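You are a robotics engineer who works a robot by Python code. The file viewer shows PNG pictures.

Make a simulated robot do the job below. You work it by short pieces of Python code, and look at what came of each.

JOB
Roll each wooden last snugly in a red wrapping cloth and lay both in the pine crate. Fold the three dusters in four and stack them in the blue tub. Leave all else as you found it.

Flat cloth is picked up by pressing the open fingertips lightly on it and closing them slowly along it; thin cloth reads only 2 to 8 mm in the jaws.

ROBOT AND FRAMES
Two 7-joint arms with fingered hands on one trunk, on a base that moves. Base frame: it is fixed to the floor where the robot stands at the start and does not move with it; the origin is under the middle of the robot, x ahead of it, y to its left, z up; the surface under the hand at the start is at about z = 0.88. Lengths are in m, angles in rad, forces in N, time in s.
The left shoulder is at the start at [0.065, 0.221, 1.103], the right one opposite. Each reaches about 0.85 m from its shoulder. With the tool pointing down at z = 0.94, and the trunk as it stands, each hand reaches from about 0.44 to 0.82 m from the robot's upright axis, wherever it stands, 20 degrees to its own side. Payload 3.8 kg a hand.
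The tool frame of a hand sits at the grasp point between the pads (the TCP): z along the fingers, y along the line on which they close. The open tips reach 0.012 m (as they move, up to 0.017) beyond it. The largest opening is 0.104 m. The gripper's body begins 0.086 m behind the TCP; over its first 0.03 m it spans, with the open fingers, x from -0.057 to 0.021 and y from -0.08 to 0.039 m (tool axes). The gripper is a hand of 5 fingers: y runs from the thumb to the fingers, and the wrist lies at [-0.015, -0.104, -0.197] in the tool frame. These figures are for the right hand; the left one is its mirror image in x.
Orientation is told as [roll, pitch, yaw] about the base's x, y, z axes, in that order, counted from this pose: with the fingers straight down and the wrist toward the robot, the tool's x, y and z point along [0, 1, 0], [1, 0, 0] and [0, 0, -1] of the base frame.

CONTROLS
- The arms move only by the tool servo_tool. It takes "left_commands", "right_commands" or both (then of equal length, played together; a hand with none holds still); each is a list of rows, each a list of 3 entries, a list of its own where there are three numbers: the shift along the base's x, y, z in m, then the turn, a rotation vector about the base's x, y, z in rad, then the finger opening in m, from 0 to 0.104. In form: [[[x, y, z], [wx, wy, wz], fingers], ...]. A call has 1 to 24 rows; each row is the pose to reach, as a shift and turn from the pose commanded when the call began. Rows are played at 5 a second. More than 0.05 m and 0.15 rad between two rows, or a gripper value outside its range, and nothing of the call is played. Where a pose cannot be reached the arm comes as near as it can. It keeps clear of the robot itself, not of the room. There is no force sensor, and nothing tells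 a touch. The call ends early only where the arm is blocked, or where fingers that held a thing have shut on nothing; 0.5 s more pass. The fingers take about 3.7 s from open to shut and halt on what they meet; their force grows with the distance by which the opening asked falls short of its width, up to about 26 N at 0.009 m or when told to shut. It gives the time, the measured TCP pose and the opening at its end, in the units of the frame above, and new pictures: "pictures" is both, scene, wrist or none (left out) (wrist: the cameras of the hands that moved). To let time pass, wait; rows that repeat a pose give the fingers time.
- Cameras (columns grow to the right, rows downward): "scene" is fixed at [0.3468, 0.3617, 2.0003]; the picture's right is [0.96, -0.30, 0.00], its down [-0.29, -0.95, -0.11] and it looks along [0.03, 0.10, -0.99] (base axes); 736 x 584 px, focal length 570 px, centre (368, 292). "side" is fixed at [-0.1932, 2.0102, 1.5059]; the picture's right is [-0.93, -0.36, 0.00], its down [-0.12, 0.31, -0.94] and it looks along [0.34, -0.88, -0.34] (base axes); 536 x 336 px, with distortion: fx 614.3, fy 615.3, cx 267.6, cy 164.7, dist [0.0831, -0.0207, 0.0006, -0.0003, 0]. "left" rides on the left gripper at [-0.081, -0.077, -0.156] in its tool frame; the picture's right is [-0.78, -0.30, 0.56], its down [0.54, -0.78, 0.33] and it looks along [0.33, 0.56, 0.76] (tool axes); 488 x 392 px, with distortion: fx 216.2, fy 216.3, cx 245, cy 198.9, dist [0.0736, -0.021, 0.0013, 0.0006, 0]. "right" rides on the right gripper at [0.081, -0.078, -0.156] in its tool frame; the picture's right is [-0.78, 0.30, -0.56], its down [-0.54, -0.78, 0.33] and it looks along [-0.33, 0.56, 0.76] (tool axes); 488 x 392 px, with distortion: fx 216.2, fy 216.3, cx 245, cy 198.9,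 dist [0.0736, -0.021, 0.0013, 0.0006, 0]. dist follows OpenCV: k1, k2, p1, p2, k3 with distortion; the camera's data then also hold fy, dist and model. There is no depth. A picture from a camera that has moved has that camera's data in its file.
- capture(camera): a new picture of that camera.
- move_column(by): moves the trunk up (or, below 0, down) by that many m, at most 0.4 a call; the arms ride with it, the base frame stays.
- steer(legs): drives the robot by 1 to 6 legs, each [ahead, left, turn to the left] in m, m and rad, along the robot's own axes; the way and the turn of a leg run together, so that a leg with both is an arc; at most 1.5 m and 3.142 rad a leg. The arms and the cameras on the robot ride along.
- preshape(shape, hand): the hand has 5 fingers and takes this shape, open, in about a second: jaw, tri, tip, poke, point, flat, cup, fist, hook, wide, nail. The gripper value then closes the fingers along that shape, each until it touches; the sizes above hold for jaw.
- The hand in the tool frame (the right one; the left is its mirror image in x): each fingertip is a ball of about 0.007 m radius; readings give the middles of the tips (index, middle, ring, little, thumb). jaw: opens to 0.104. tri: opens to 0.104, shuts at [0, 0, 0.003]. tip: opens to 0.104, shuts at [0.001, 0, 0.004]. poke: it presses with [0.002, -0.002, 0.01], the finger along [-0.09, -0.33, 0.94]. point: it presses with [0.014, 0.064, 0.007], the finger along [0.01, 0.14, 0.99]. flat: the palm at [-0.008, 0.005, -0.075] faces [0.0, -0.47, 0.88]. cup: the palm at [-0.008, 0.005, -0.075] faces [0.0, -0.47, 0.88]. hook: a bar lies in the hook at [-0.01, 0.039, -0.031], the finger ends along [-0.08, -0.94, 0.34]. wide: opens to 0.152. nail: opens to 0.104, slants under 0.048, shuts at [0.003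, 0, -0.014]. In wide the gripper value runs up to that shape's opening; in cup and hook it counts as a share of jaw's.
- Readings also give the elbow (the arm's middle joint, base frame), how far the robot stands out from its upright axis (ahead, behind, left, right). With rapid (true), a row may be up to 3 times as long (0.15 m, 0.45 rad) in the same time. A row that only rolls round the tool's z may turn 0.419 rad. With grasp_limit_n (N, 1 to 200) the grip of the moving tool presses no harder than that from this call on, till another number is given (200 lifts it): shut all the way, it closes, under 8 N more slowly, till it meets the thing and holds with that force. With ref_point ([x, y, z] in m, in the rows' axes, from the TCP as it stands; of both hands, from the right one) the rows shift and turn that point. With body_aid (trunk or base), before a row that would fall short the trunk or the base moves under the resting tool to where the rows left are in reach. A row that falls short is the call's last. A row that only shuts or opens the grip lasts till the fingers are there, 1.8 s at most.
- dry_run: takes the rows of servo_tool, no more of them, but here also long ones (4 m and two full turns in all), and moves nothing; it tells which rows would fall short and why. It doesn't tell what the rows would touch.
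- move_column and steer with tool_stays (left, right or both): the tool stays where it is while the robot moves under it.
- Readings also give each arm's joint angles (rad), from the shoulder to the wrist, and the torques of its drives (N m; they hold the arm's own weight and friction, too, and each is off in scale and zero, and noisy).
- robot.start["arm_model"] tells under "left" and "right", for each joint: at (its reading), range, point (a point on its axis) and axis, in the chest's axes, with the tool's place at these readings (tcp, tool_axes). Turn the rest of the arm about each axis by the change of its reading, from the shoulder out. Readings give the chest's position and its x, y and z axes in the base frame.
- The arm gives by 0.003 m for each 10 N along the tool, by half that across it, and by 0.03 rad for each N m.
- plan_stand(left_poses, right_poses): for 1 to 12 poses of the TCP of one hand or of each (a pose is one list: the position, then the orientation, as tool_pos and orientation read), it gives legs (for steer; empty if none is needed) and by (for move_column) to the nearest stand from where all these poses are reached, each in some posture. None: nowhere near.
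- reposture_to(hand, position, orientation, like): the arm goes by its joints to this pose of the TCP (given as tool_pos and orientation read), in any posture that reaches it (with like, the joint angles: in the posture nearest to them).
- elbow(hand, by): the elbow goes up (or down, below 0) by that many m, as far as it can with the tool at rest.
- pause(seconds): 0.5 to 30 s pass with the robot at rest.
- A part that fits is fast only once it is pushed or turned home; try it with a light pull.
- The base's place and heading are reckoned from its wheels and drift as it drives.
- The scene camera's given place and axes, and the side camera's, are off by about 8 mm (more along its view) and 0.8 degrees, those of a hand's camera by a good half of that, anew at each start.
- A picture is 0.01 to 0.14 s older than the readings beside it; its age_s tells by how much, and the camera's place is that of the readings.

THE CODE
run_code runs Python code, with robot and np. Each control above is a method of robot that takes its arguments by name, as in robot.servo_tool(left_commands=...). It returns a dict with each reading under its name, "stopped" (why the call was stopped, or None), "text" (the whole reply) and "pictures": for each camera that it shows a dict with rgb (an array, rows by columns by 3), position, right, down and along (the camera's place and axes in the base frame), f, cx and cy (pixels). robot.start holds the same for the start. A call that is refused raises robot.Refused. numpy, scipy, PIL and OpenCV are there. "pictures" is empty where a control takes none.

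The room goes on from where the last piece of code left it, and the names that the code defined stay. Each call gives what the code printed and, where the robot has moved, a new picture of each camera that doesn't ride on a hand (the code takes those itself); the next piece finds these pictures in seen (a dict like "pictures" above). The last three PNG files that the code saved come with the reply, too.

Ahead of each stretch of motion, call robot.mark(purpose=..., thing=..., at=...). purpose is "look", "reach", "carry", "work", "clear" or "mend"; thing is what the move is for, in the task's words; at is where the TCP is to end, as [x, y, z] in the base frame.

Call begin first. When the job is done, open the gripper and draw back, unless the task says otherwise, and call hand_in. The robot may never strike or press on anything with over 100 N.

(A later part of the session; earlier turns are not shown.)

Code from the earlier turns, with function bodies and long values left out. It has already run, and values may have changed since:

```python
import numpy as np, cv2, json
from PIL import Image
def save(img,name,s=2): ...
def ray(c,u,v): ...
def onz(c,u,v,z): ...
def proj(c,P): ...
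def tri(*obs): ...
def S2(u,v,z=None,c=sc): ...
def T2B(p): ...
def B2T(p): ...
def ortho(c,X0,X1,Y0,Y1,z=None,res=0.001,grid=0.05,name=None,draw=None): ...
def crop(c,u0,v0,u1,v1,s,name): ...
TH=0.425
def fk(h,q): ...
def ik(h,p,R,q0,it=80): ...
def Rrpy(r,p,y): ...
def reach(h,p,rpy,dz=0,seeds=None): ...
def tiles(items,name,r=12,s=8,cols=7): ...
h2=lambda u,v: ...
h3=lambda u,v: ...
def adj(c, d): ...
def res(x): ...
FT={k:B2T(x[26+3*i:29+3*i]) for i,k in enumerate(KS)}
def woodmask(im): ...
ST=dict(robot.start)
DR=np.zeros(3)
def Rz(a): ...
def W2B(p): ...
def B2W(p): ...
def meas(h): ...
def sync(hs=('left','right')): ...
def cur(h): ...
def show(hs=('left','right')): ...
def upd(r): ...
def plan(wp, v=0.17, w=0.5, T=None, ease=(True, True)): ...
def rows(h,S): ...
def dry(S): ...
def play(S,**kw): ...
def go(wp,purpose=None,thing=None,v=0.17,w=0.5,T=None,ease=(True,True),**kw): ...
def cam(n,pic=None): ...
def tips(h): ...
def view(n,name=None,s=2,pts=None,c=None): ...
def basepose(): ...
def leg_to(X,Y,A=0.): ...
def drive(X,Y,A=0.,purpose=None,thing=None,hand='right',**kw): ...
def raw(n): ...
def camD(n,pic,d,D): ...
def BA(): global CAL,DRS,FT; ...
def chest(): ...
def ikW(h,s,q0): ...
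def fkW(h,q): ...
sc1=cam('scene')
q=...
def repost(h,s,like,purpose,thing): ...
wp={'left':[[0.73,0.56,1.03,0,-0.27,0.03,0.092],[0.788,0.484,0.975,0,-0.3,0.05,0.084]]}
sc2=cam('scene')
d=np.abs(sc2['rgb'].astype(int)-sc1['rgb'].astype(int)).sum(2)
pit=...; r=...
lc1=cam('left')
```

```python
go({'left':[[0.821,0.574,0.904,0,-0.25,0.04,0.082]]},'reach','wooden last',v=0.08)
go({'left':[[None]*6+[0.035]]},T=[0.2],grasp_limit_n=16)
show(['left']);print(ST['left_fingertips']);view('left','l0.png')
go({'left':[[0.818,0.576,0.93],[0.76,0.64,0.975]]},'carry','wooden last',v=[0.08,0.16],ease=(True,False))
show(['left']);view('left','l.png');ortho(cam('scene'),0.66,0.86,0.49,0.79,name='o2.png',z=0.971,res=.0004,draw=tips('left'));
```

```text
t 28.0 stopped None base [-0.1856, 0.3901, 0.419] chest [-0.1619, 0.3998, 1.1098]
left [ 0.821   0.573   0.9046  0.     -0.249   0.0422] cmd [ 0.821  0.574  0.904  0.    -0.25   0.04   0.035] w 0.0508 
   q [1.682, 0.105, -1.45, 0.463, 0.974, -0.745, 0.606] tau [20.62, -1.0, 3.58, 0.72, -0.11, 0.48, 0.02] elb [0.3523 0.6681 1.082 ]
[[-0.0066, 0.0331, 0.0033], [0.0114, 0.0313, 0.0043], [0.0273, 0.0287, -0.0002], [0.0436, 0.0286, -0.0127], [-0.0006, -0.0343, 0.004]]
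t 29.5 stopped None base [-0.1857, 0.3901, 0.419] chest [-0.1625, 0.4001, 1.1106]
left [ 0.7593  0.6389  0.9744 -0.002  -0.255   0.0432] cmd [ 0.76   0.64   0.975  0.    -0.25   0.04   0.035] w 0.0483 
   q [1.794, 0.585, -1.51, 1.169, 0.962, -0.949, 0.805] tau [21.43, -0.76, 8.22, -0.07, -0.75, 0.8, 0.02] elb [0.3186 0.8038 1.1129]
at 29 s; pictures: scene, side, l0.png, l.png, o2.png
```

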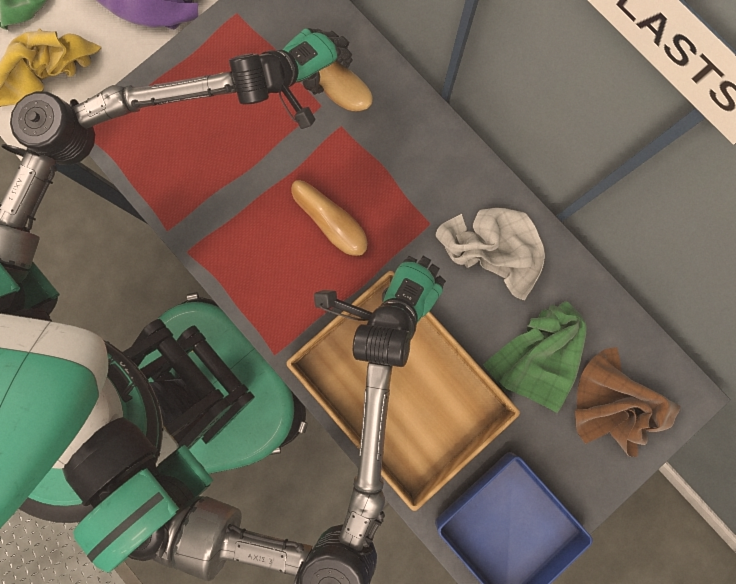

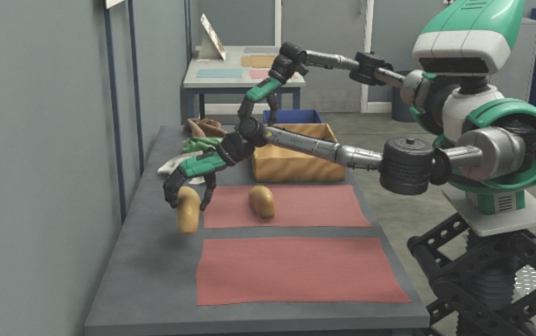

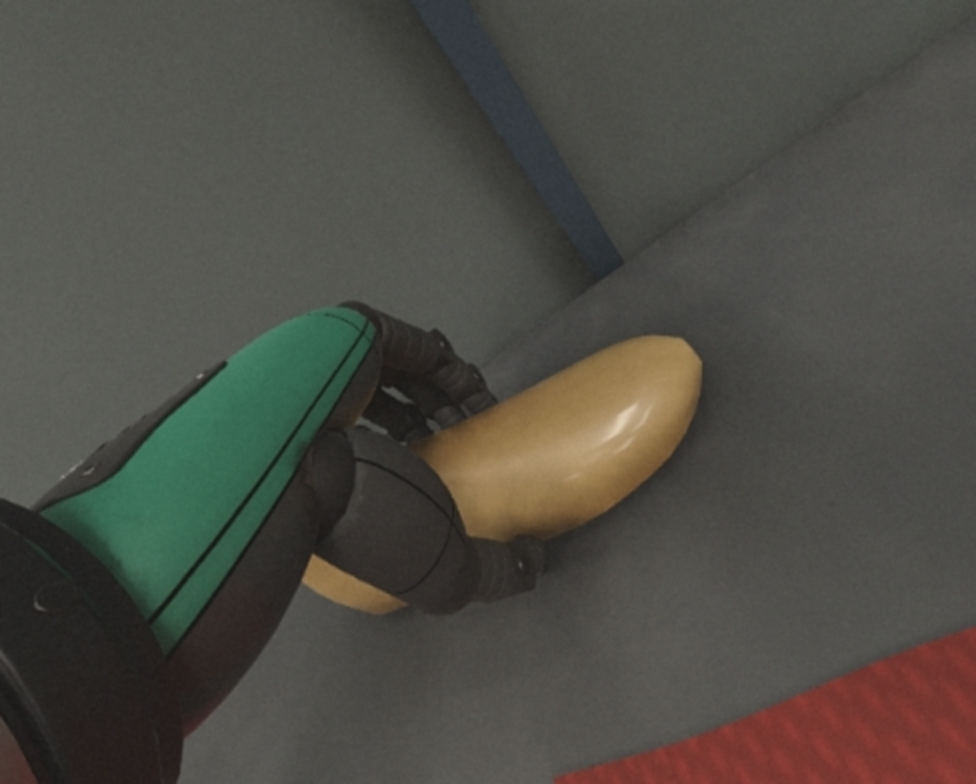

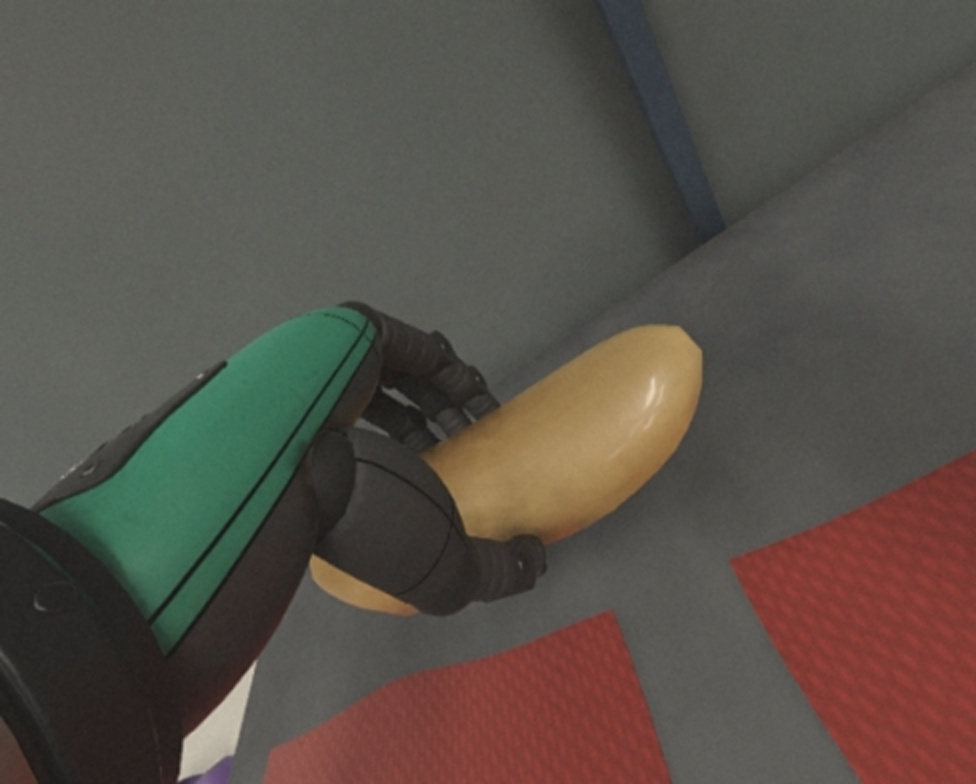

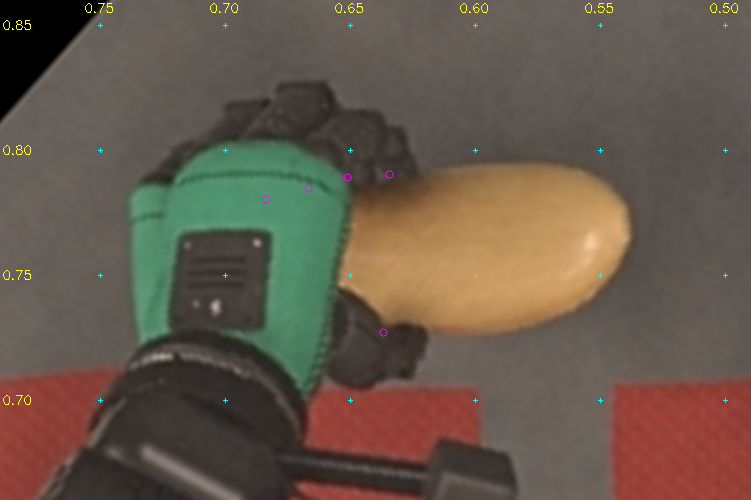

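```python
wp={'left':[[0.60,0.755,0.96,0,-0.25,-0.02],[0.583,0.772,0.907,0,-0.25,-0.03]]}
r=dry(plan(wp))
if 'every row is in reach' in r['text']:
    go(wp,'carry','wooden last',v=[0.17,0.06]);show(['left']);view('left','l.png');crop(cam('side'),195,170,315,290,8,'c.png')
```

```text
DRY 8 every row is in reach
left fingertips at the last pose, as now bent (base frame): [[0.25, 0.933, 0.911], [0.242, 0.948, 0.91], [0.233, 0.962, 0.914], [0.223, 0.975, 0.926], [0.187, 0.914, 0.895]]
t 32.0 stopped None base [-0.1856, 0.3901, 0.419] chest [-0.1627, 0.3993, 1.1111]
left [ 0.5826  0.7698  0.9106  0.005  -0.249  -0.0268] cmd [ 0.583  0.772  0.907  0.    -0.25  -0.03   0.035] w 0.0481 
   q [1.642, 1.372, -1.518, 1.965, 0.902, -0.813, 0.834] tau [9.31, 1.56, 6.61, 0.36, -0.1, 0.06, -0.02] elb [0.1459 0.9482 1.0951]
at 32 s; pictures: scene, side, l.png, c.png
```

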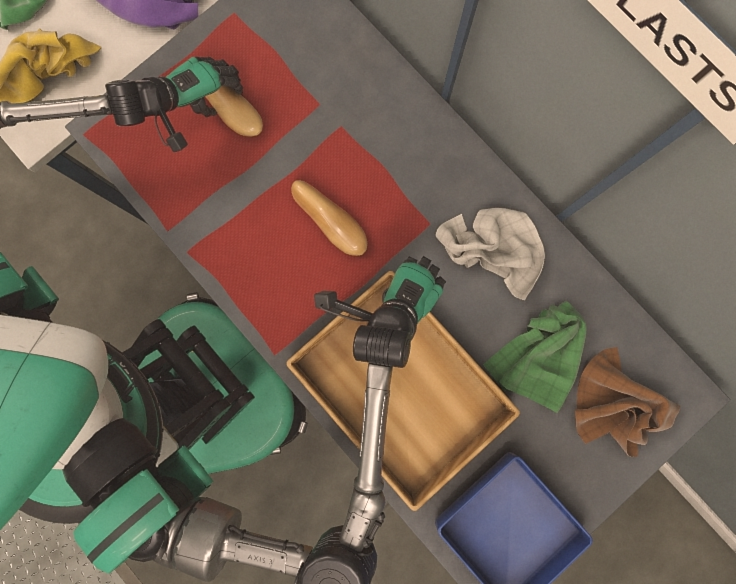

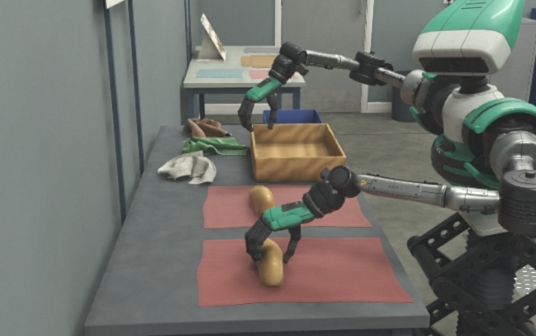

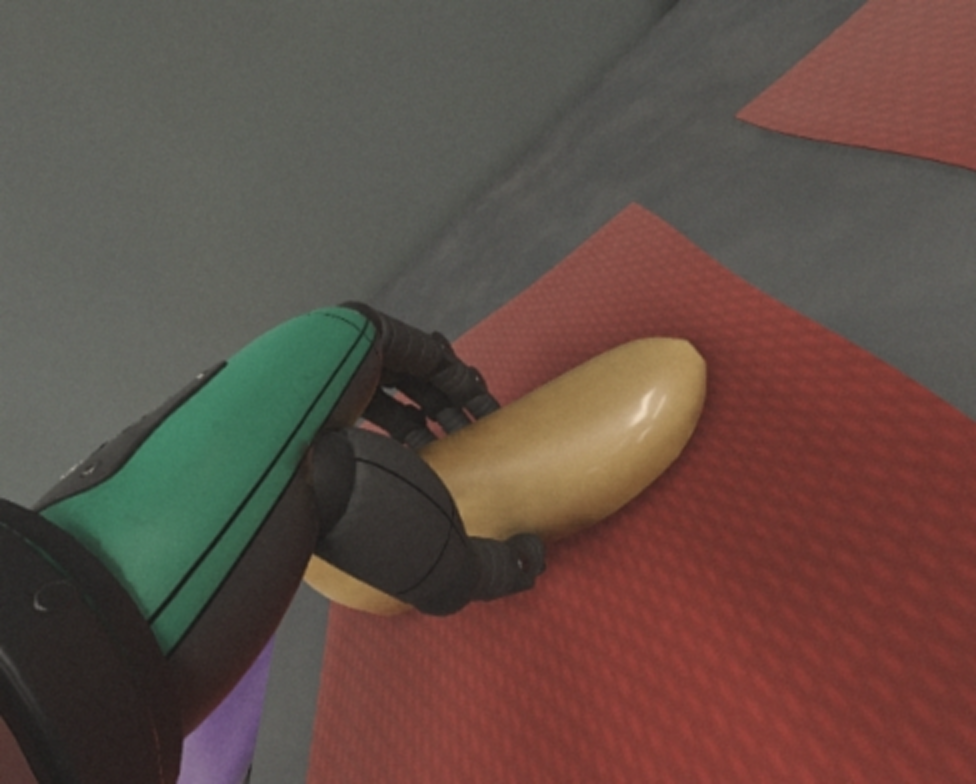

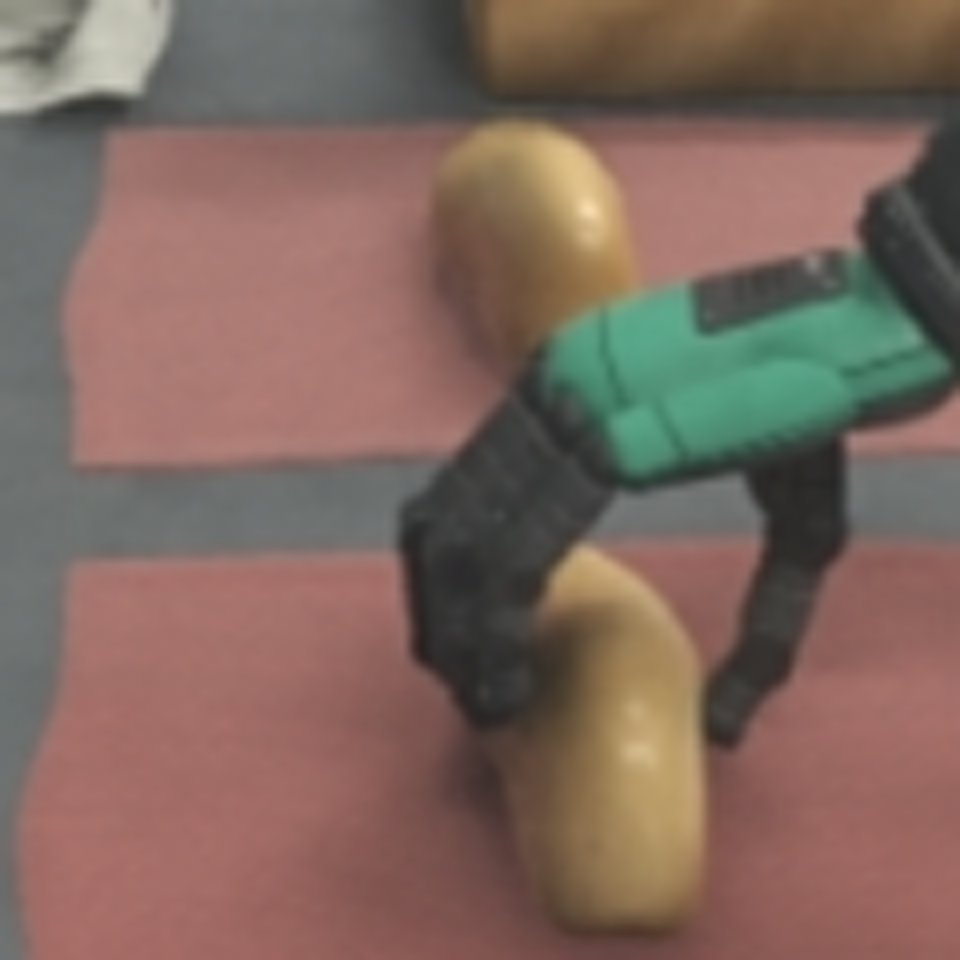

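```python
go({'left':[[0.582,0.771,0.911,None,None,None,0.078]]},'clear','wooden last',T=[1.4])
robot.mark(purpose='clear',thing='wooden last',at=(np.array(ST['left_tool_pos'])+[0,0,0.14]).tolist())
r=upd(robot.move_column(by=0.14,tool_stays='right'));sync();show();print(ST['chest axes'],ST['trunk travel left (down, up)'])
sc1=cam('scene');ortho(sc1,0.28,0.95,0.2,0.98,name='o.png',z=0.881);
```

```text
t 37.4 stopped None base [-0.1856, 0.3901, 0.419] chest [-0.2002, 0.3828, 1.2533]
left [ 0.5818  0.77    1.0503 -0.001  -0.252  -0.0328] cmd [ 0.5818  0.77    1.0503 -0.001  -0.252  -0.0328  0.078 ] w 0.0791 
   q [0.977, 1.185, -0.909, 1.799, 0.871, -0.902, 0.644] tau [13.26, 5.55, 8.23, 1.92, -0.41, 0.66, 0.09] elb [0.135  0.9289 1.188 ]
right [0.5795 0.2414 1.0288 0.002  0.     0.3502] cmd [0.5795 0.2414 1.0288 0.002  0.     0.3502 0.045 ] w 0.0454 
   q [1.682, 0.934, -1.724, 1.625, -1.801, 0.864, -2.697] tau [17.25, 0.36, 7.71, 0.59, -0.22, -0.44, -0.15] elb [0.2148 0.0075 1.2599]
[[0.9118, 0.4079, -0.0477], [-0.4084, 0.9128, 0.0], [0.0435, 0.0195, 0.9989]] [-0.325, 0.131]
at 37 s; pictures: scene, side, o.png
```

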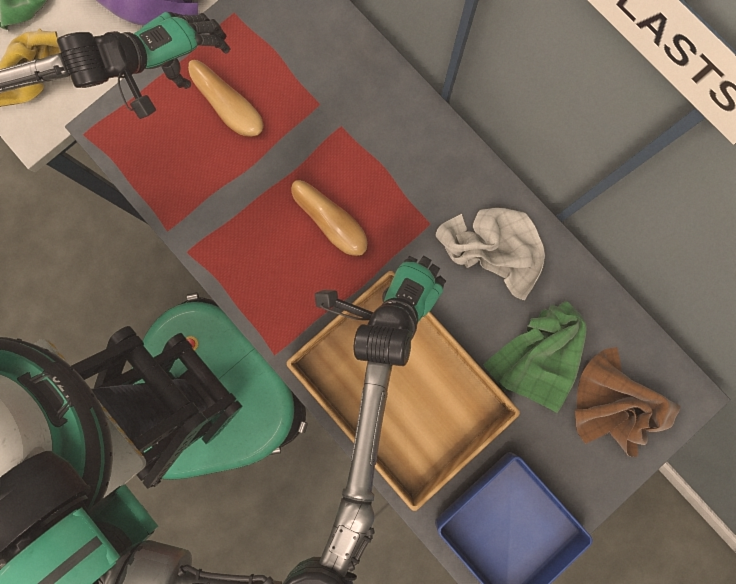

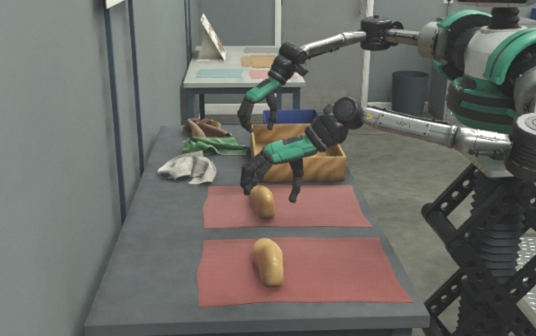

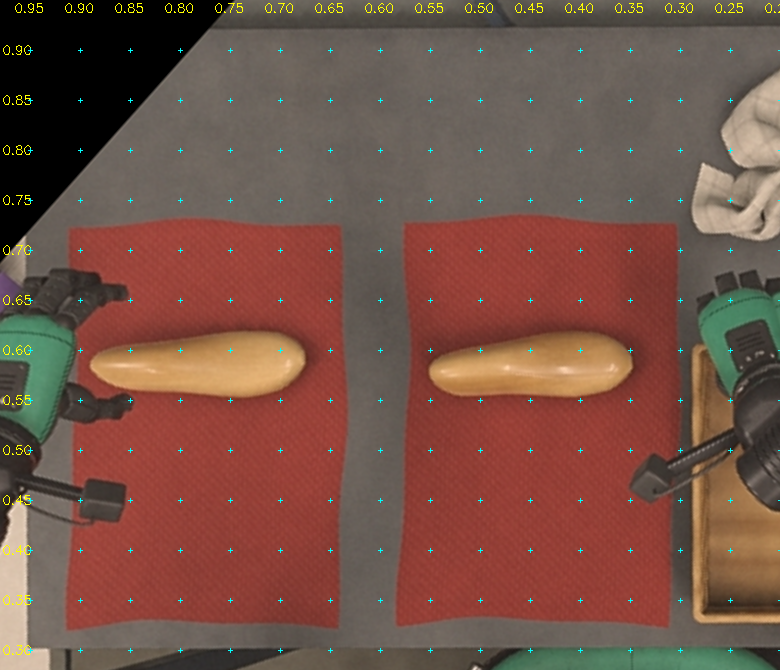

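```python
wp={'left':[[0.65,0.62,1.01,0,-0.1,-0.22,0.052],[0.703,0.53,0.925,0,0,-0.35,0.036]],'right':[[0.66,0.32,1.0,0,0,0.35,0.04],[0.703,0.352,0.925,0,0,0.35,0.036]]}
r=dry(plan({h:wp[h]+[[None,None,0.89]] for h in wp}))
if 'every row is in reach' in r['text']:
    go(wp,'reach','red wrapping cloth',v=0.16);show();print(tips('left'),tips('right'))
    lc1=cam('left');rc1=cam('right')
    def down(h): t=tips(h).copy();t[:,2]=0.881;return t
    Image.fromarray(np.hstack([view('left',pts=np.r_[tips('left'),down('left'),[FT['Bfl'],FT['Bfr']]],c=lc1),view('right',pts=np.r_[tips('right'),down('right'),[FT['Bfl'],FT['Bfr']]],c=rc1)])).save('lr.png')
    Image.fromarray(np.hstack([ortho(lc1,0.6,0.8,0.26,0.62,z=0.881,res=.0005),ortho(rc1,0.6,0.8,0.26,0.62,z=0.881,res=.0005)])).save('o.png')
```

```text
DRY 10 right hand would fall short: row 10 (row 10: joint 7 at its end (1 is at the shoulder); short by 0.028 m and 0.0 rad; another posture of the arm reaches the last pose; with body_aid the robot looks for a place from which the rows are in reach)
left fingertips at the last pose, as now bent (base frame): [[0.473, 0.753, 0.886], [0.471, 0.77, 0.886], [0.471, 0.787, 0.891], [0.47, 0.802, 0.905], [0.38, 0.752, 0.888]]
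right fingertips at the last pose, as now bent (base frame): [[0.517, 0.618, 0.888], [0.529, 0.606, 0.888], [0.54, 0.594, 0.892], [0.552, 0.584, 0.904], [0.478, 0.572, 0.889]]
at 37 s; pictures: scene, side
```

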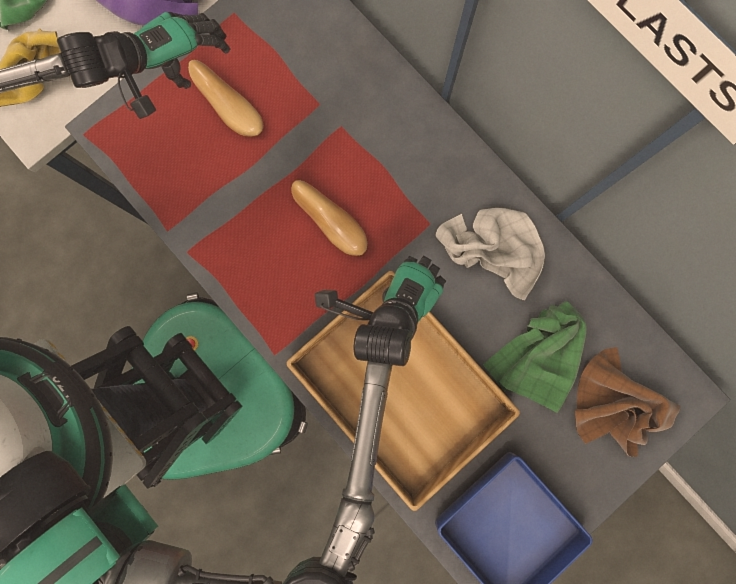

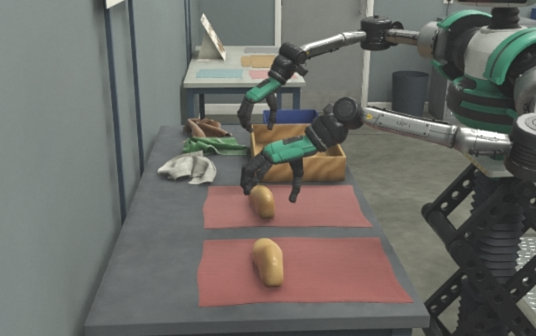

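```python
q0=np.array(ST['right_joint angles'])
for tgt in ([0.64,0.30,1.03,0,0,0.35],):
    q,e=ikW('right',tgt,[1.7,0.7,-1.6,1.4,1.3,-0.9,0.45]);print(q,e)
    for s in ([0.703,0.352,0.89,0,0,0.35],[0.55,0.352,0.95,0,-0.6,0.35],[0.35,0.36,0.89,0,0,0.35]):
        print(s,ikW('right',s,q),ikW('right',s,q0))
    for a in np.linspace(0,1,9):
        p,R,pts=fkW('right',q0+(q-q0)*a);print('  ',p,R[:,2],pts[3],'cam',p+R@[0.081,-0.078,-0.156])
for dz in (0.03,0.06,0.1): pass
print(dry(plan({'right':[[0.66,0.32,1.0,0,0,0.2,0.04],[0.703,0.352,0.925,0,0,0.2,0.036],[None,None,0.89]]}))['stopped'])
```

```text
[ 1.6139  0.642  -1.6366  1.3002  1.3497 -0.894   0.3972] 0.00047719936803730504
[0.703, 0.352, 0.89, 0, 0, 0.35] (array([ 1.3492,  0.0963, -1.5796,  0.4192,  1.5072, -0.6659, -0.0257]), np.float64(0.0004889565177334666)) (array([ 1.4245,  0.184 , -1.8257,  0.618 , -1.571 ,  0.5947, -2.962 ]), np.float64(0.010298280717632748))
[0.55, 0.352, 0.95, 0, -0.6, 0.35] (array([ 1.0133,  0.9158, -1.4633,  1.9162, -0.2332, -0.6645,  1.5191]), np.float64(8.980661023474e-05)) (array([ 0.143 ,  0.2899, -0.2867,  1.9064, -2.8223,  0.6669, -2.962 ]), np.float64(0.016348728417855823))
[0.35, 0.36, 0.89, 0, 0, 0.35] (array([ 1.3481,  0.9547, -1.9045,  2.3246,  0.3997, -1.0789,  1.3763]), np.float64(6.95436154727081e-05)) (array([ 1.3828,  0.9473, -1.9397,  2.3248, -2.741 ,  1.0717, -1.7444]), np.float64(2.1895262985306417e-05))
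   [0.5793 0.2415 1.0296] [ 0.0012  0.0019 -1.    ] [0.2147 0.0076 1.2595] cam [0.478  0.2906 1.1856]
   [0.5802 0.3371 1.0745] [-0.0954  0.625  -0.7747] [0.2226 0.015  1.2586] cam [0.5193 0.2994 1.253 ]
   [0.6064 0.3874 1.1508] [ 0.0161  0.974  -0.226 ] [0.2302 0.0226 1.2576] cam [0.5704 0.2602 1.2905]
   [0.6547 0.3827 1.218 ] [0.3406 0.8842 0.3195] [0.2375 0.0305 1.2563] cam [0.6088 0.2042 1.2728]
   [0.7075 0.3381 1.2421] [0.7288 0.4377 0.5266] [0.2445 0.0387 1.255 ] cam [0.6148 0.1723 1.2119]
   [0.7416 0.2849 1.2126] [ 0.9587 -0.086   0.2711] [0.2512 0.0471 1.2535] cam [0.5883 0.1881 1.1484]
   [0.7407 0.2538 1.1462] [ 0.8773 -0.3883 -0.2823] [0.2576 0.0557 1.252 ] cam [0.5502 0.2431 1.1217]
   [0.7029 0.2601 1.0752] [ 0.5007 -0.3324 -0.7993] [0.2636 0.0646 1.2503] cam [0.5286 0.3065 1.1419]
   [0.6397 0.3    1.0299] [ 0.0009 -0.     -1.    ] [0.2693 0.0737 1.2485] cam [0.5385 0.3494 1.1859]
DRY 8 every row is in reach
right fingertips at the last pose, as now bent (base frame): [[0.52, 0.615, 0.888], [0.53, 0.601, 0.888], [0.539, 0.588, 0.892], [0.55, 0.576, 0.904], [0.475, 0.575, 0.889]]
None
at 37 s; pictures: scene, side
```

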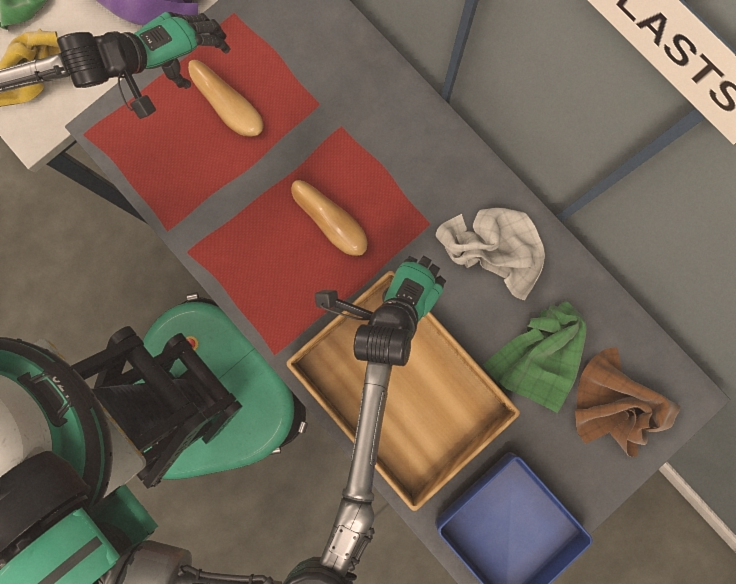

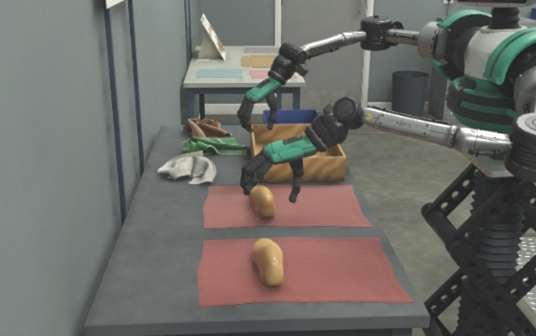

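```python
done=False
for tgt in ([0.66,0.31,1.03,0,0,0.35],[0.66,0.31,1.08,0,-0.15,0.35],[0.68,0.31,1.13,0,-0.35,0.35]):
    q,e=ikW('right',tgt,[1.7,0.7,-1.6,1.4,1.3,-0.9,0.45])
    try:
        repost('right',tgt,q,'reach','red wrapping cloth');done=True;break
    except robot.Refused as ex: print('refused',ex)
show(['right'])
```

```text
None
t 41.9 stopped None base [-0.1857, 0.3901, 0.419] chest [-0.2004, 0.3828, 1.2533]
right [ 0.6598  0.3106  1.0293 -0.002  -0.002   0.3462] cmd [ 0.6598  0.3106  1.0293 -0.002  -0.002   0.3462  0.045 ] w 0.0454 
   q [1.557, 0.555, -1.545, 1.169, 1.325, -0.925, 0.335] tau [19.65, 0.08, 6.98, 0.87, -0.33, 0.9, -0.09] elb [0.281  0.0963 1.2371]
at 42 s; pictures: scene, side
```

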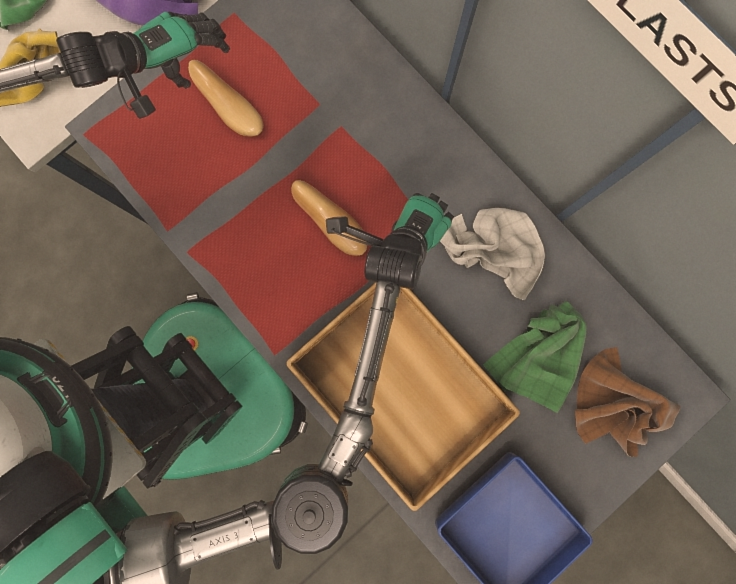

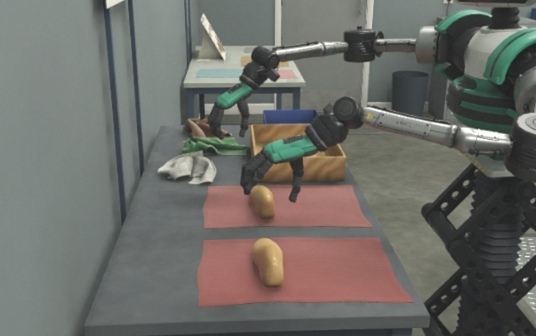

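```python
def ok(r): return 'every row is in reach' in r['text']
def down(h,z=0.881): t=tips(h).copy();t[:,2]=z;return t
def both(name='lr.png',extra=np.zeros((0,3)),s=1.6,dn=True):
    global lc1,rc1
    lc1=cam('left');rc1=cam('right')
    Image.fromarray(np.hstack([view(h,s=s,pts=np.r_[down(h)[[0,1,4]] if dn else np.zeros((0,3)),extra] if (dn or len(extra)) else None,c=c) for h,c in(('left',lc1),('right',rc1))])).save(name)
wp={'left':[[0.65,0.62,1.01,0,-0.1,-0.22,0.052],[0.703,0.53,0.925,0,0,-0.3,0.036]],'right':[[0.685,0.335,0.985,0,0,0.33,0.04],[0.703,0.352,0.925,0,0,0.3,0.036]]}
r=dry(plan({h:wp[h]+[[None,None,0.889]] for h in wp}))
if ok(r):
    go(wp,'reach','red wrapping cloth',v=0.16);show();print(tips('left'),tips('right'))
    both(extra=np.array([FT['Bfl'],FT['Bfr']]))
    Image.fromarray(np.hstack([ortho(lc1,0.6,0.8,0.26,0.62,z=0.881,res=.0005),ortho(rc1,0.6,0.8,0.26,0.62,z=0.881,res=.0005)])).save('o.png')
```

```text
DRY 11 every row is in reach
left fingertips at the last pose, as now bent (base frame): [[0.473, 0.756, 0.885], [0.471, 0.773, 0.885], [0.47, 0.79, 0.89], [0.468, 0.805, 0.904], [0.38, 0.75, 0.887]]
right fingertips at the last pose, as now bent (base frame): [[0.518, 0.617, 0.886], [0.53, 0.604, 0.886], [0.54, 0.592, 0.89], [0.552, 0.582, 0.902], [0.477, 0.573, 0.887]]
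t 44.3 stopped None base [-0.1857, 0.3901, 0.419] chest [-0.2001, 0.3826, 1.2534]
left [ 0.7028  0.5285  0.9254  0.      0.004  -0.2998] cmd [ 0.703  0.53   0.925  0.    -0.    -0.3    0.036] w 0.034 
   q [1.25, 0.117, -1.054, 0.588, 0.913, -0.869, 0.122] tau [20.45, -0.04, 3.7, 3.45, -0.13, 0.62, 0.11] elb [0.2963 0.6755 1.1602]
right [ 0.7034  0.3516  0.9245 -0.002   0.003   0.3072] cmd [0.703 0.352 0.925 0.    0.    0.3   0.036] w 0.0367 
   q [1.384, 0.182, -1.511, 0.599, 1.325, -0.752, 0.164] tau [21.54, 0.11, 3.54, 1.46, -0.25, 1.06, -0.03] elb [0.3028 0.2014 1.186 ]
[[0.7246 0.5153 0.9214]
 [0.73   0.5311 0.9219]
 [0.7356 0.5473 0.9256]
 [0.7419 0.5604 0.9371]
 [0.6794 0.5357 0.9226]] [[0.726  0.3647 0.9208]
 [0.7297 0.3485 0.9199]
 [0.7361 0.3339 0.9245]
 [0.7429 0.3195 0.9368]
 [0.6787 0.3438 0.9215]]
at 44 s; pictures: scene, side, lr.png, o.png
```

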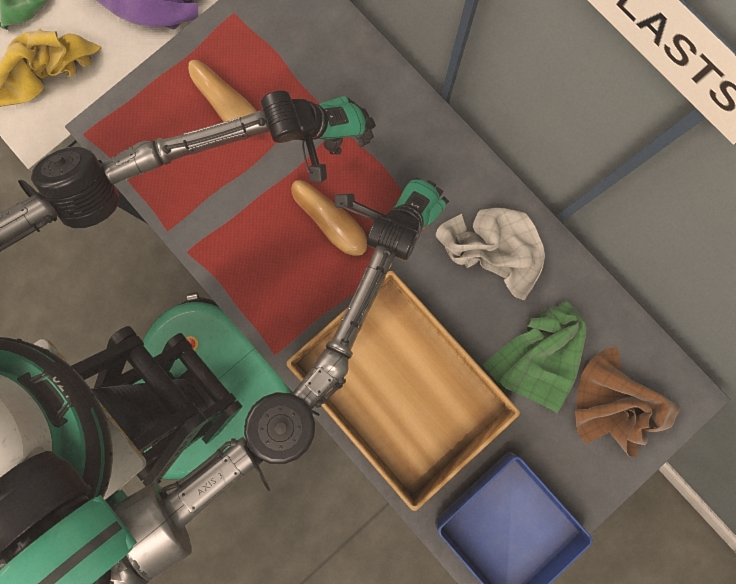

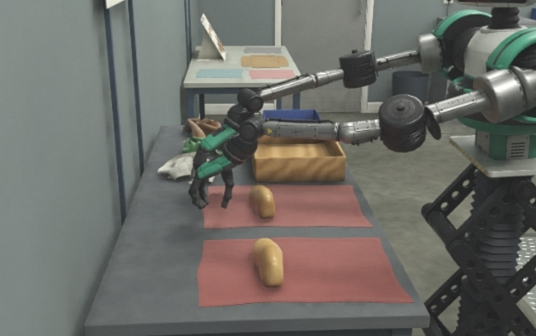

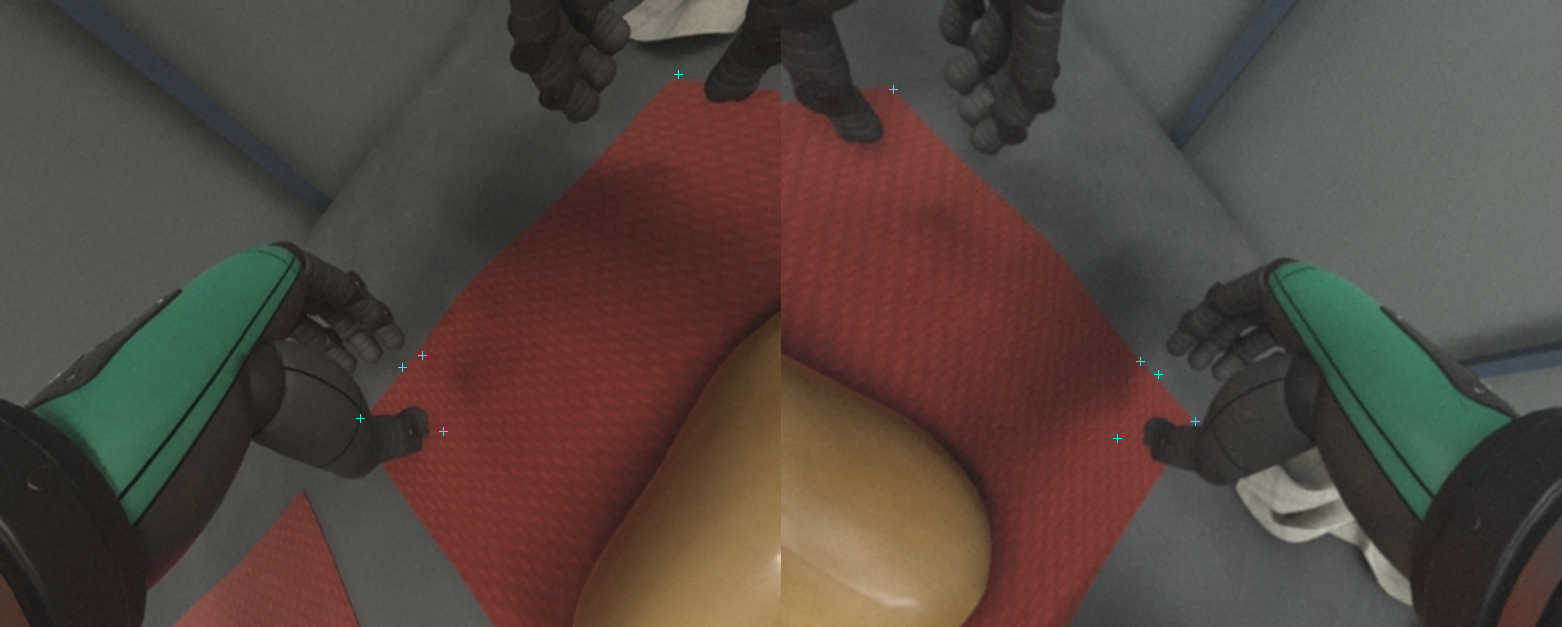

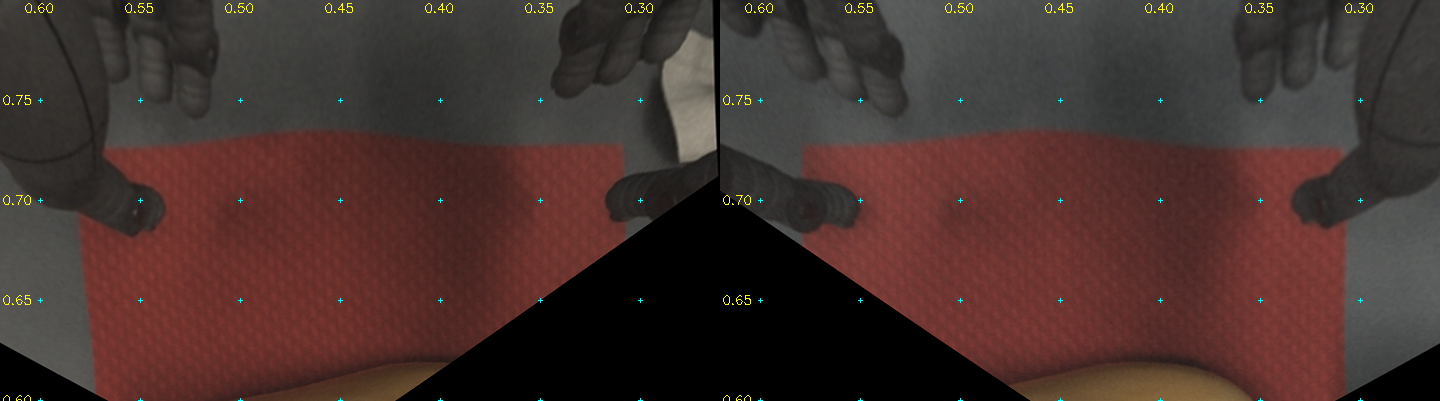

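```python
def feel(hs=('left','right')):
    for h in hs:
        print(h,'err mm',((meas(h)-cur(h)[:6])*1000).round(1),'w',ST[h+'_width'],'tau',ST[h+'_joint torques'],'\n  tipz',tips(h)[:,2],'tool tips',np.array(ST[h+'_fingertips'])[[0,1,4]].ravel())
feel()
go({'left':[[0.698,0.531,0.905],[0.697,0.531,0.892]],'right':[[0.697,0.352,0.905],[0.696,0.352,0.892]]},'reach','red wrapping cloth',T=[0.4,0.6])
feel();both(dn=False)
```

```text
left err mm [-0.2 -1.5  0.4  0.   4.   0.2] w 0.034 tau [20.45, -0.04, 3.7, 3.45, -0.13, 0.62, 0.11] 
  tipz [0.9214 0.9219 0.9256 0.9371 0.9226] tool tips [-0.0061  0.0247  0.0039  0.0106  0.0252  0.0034  0.     -0.0245  0.0029]
right err mm [ 0.4 -0.4 -0.5 -2.   3.   7.2] w 0.0367 tau [21.54, 0.11, 3.54, 1.46, -0.25, 1.06, -0.03] 
  tipz [0.9208 0.9199 0.9245 0.9368 0.9215] tool tips [ 0.0057  0.0255  0.0036 -0.0109  0.0241  0.0045  0.     -0.0259  0.0031]
left err mm [ 0.6  0.   2.6  0.  -2.   2.2] w 0.0367 tau [18.68, -0.88, 3.38, 3.27, 0.0, 0.6, 0.07] 
  tipz [0.8896 0.8913 0.8946 0.9065 0.8916] tool tips [-0.0063  0.0254  0.0051  0.0106  0.0252  0.0034  0.     -0.0263  0.0029]
right err mm [-0.5 -0.5  0.7 -4.   2.   9.2] w 0.0367 tau [21.1, 0.42, 3.08, 1.79, -0.18, 1.02, -0.05] 
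  tipz [0.889  0.8882 0.8928 0.9051 0.8897] tool tips [ 0.0057  0.0255  0.0036 -0.0109  0.0241  0.0045  0.     -0.0259  0.0031]
at 46 s; pictures: scene, side, lr.png
```

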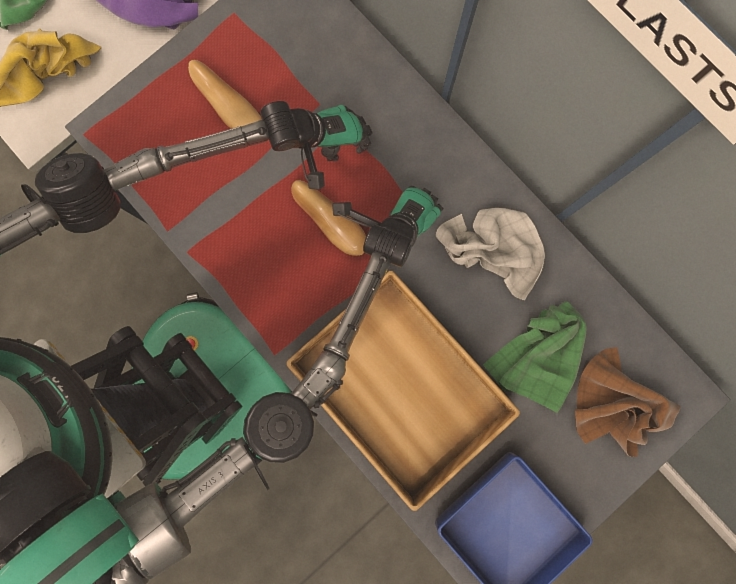

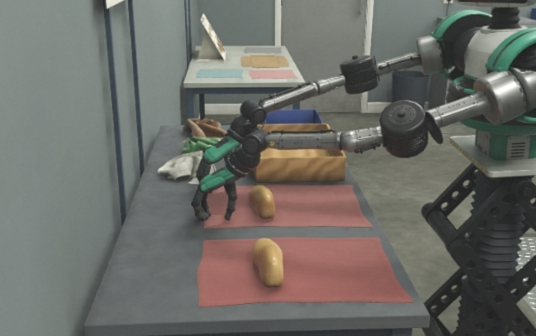

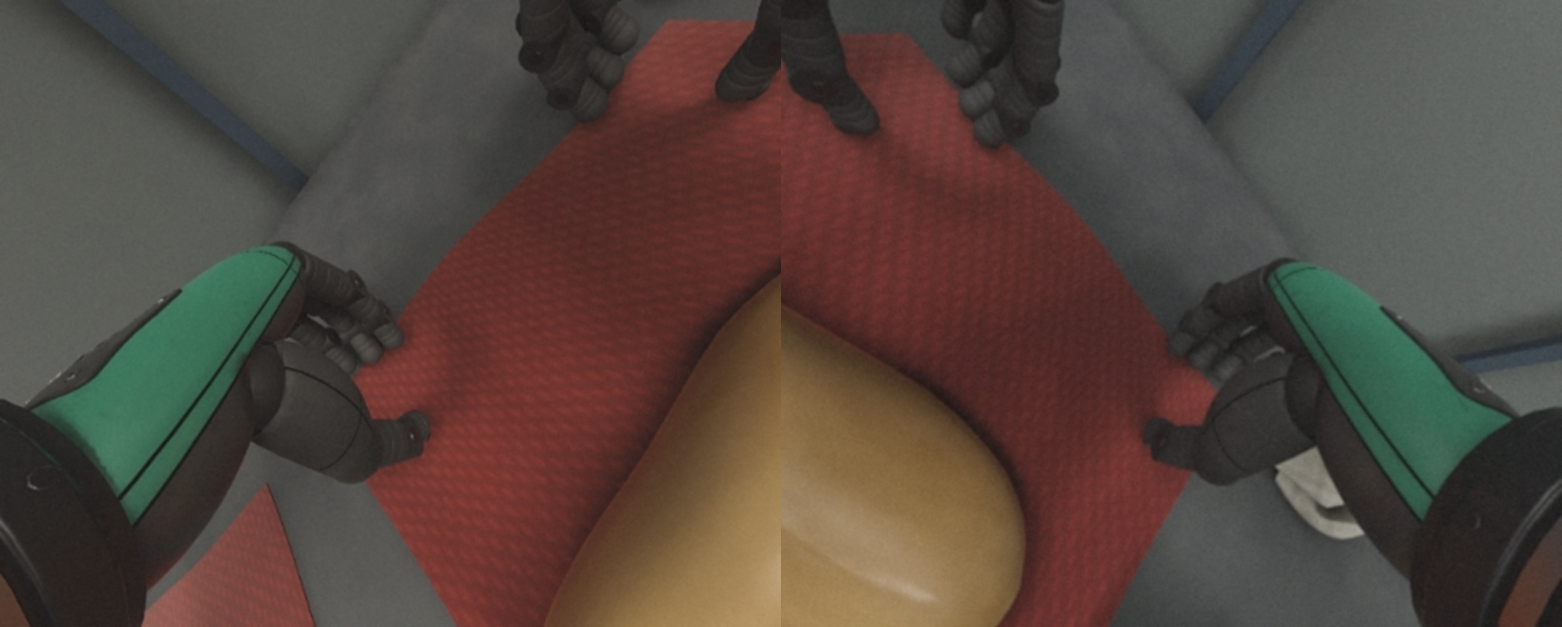

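```python
go({'left':[[None,None,0.890]],'right':[[None,None,0.889]]},'work','red wrapping cloth',T=[0.4])
feel();both(dn=False)
```

```text
left err mm [ 0.3 -0.2  4.7  0.  -7.   2.2] w 0.0359 tau [16.43, -0.73, 2.81, 2.38, -0.05, 0.19, -0.03] 
  tipz [0.8898 0.8915 0.8948 0.9067 0.8916] tool tips [-0.0063  0.0254  0.0051  0.0106  0.0252  0.0034  0.     -0.0263  0.0029]
right err mm [-0.1 -0.8  1.8 -4.   0.   9.2] w 0.0359 tau [18.66, -0.14, 2.87, 1.0, -0.16, 0.6, -0.2] 
  tipz [0.8869 0.8863 0.8909 0.9033 0.8877] tool tips [ 0.0063  0.0235  0.0039 -0.0109  0.0241  0.0045  0.     -0.0259  0.0031]
at 47 s; pictures: scene, side, lr.png
```

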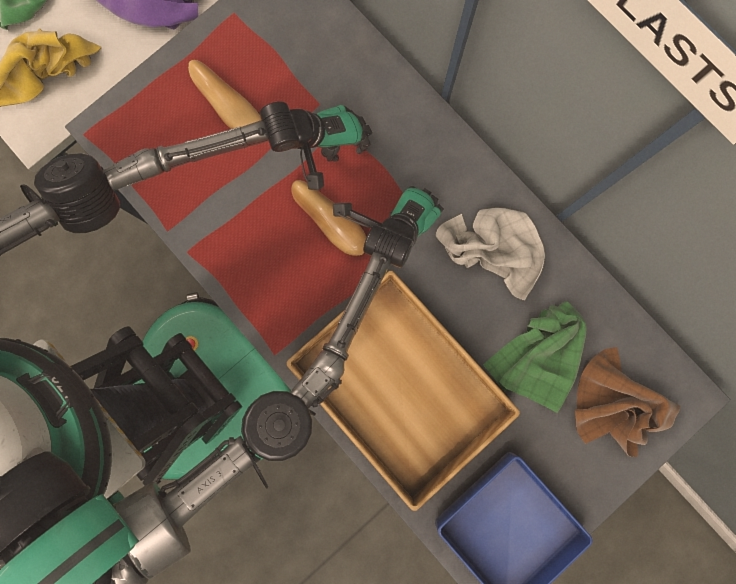

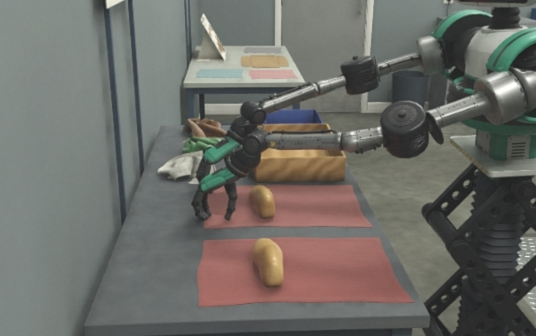

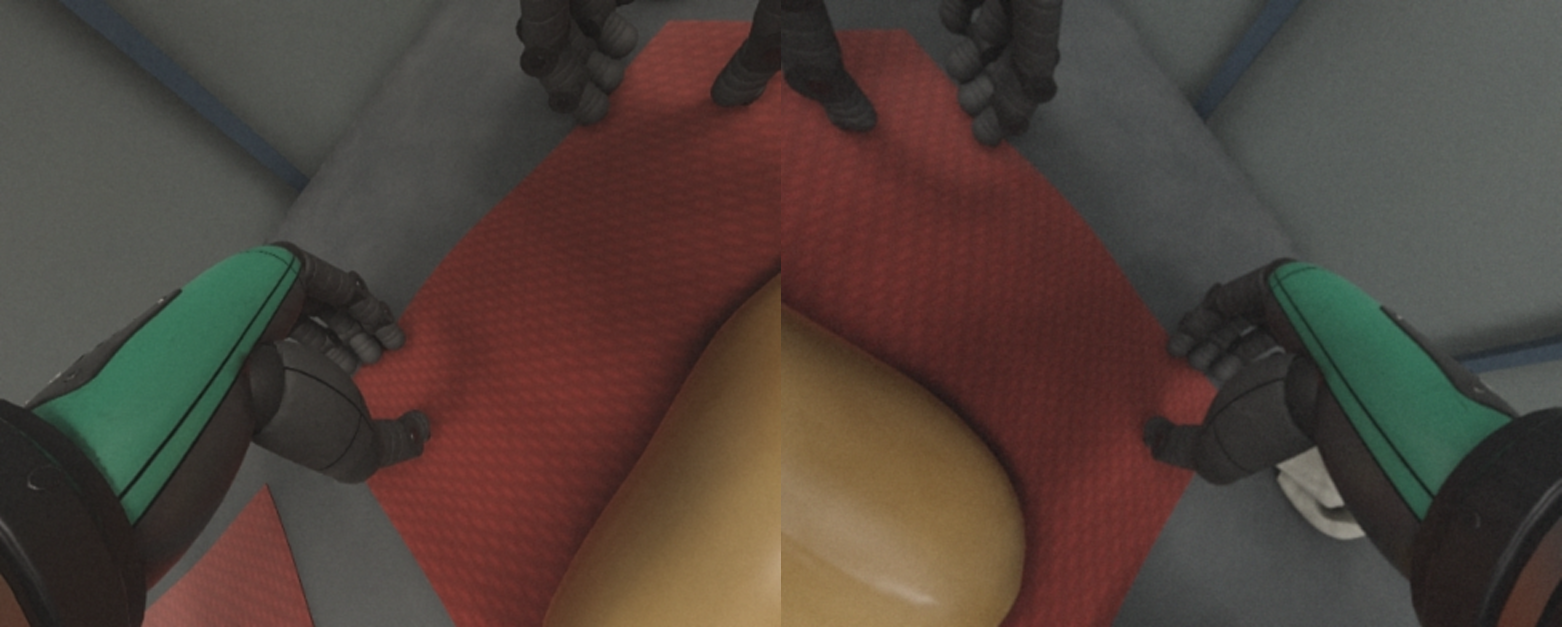

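```python
def closewp(h,keep=-1,dz=0.0):
    c=cur(h);y=Rrpy(*c[3:6])[:,1];y[2]=0;p=c[:3]+keep*y*(c[6]-0.003)/2+[0,0,dz]
    return [*p,None,None,None,0.0]
go({'left':[closewp('left',dz=0.001)],'right':[closewp('right',dz=-0.0005)]},'work','red wrapping cloth',T=[1.8],ease=(False,False),grasp_limit_n=22)
feel();both(dn=False);crop(cam('side'),165,150,285,250,8,'c.png')
```

```text
left err mm [-0.4 -0.4  3.   2.  -2.   2.2] w 0.0046 tau [16.71, 0.69, 3.72, 2.73, -0.08, 0.05, -0.09] 
  tipz [0.8911 0.8926 0.8937 0.9061 0.8959] tool tips [-0.0046  0.0074  0.0029  0.0109  0.006   0.0014  0.0012  0.0001 -0.0019]
right err mm [ 0.5 -0.4  1.7  2.   0.   4.2] w 0.0 tau [18.66, -0.03, 4.01, 0.58, -0.2, 0.49, -0.17] 
  tipz [0.8859 0.886  0.8885 0.9025 0.8885] tool tips [ 0.0066  0.0078  0.0043 -0.0105  0.0051  0.0042  0.0002 -0.0042  0.0017]
at 51 s; pictures: scene, side, lr.png, c.png
```

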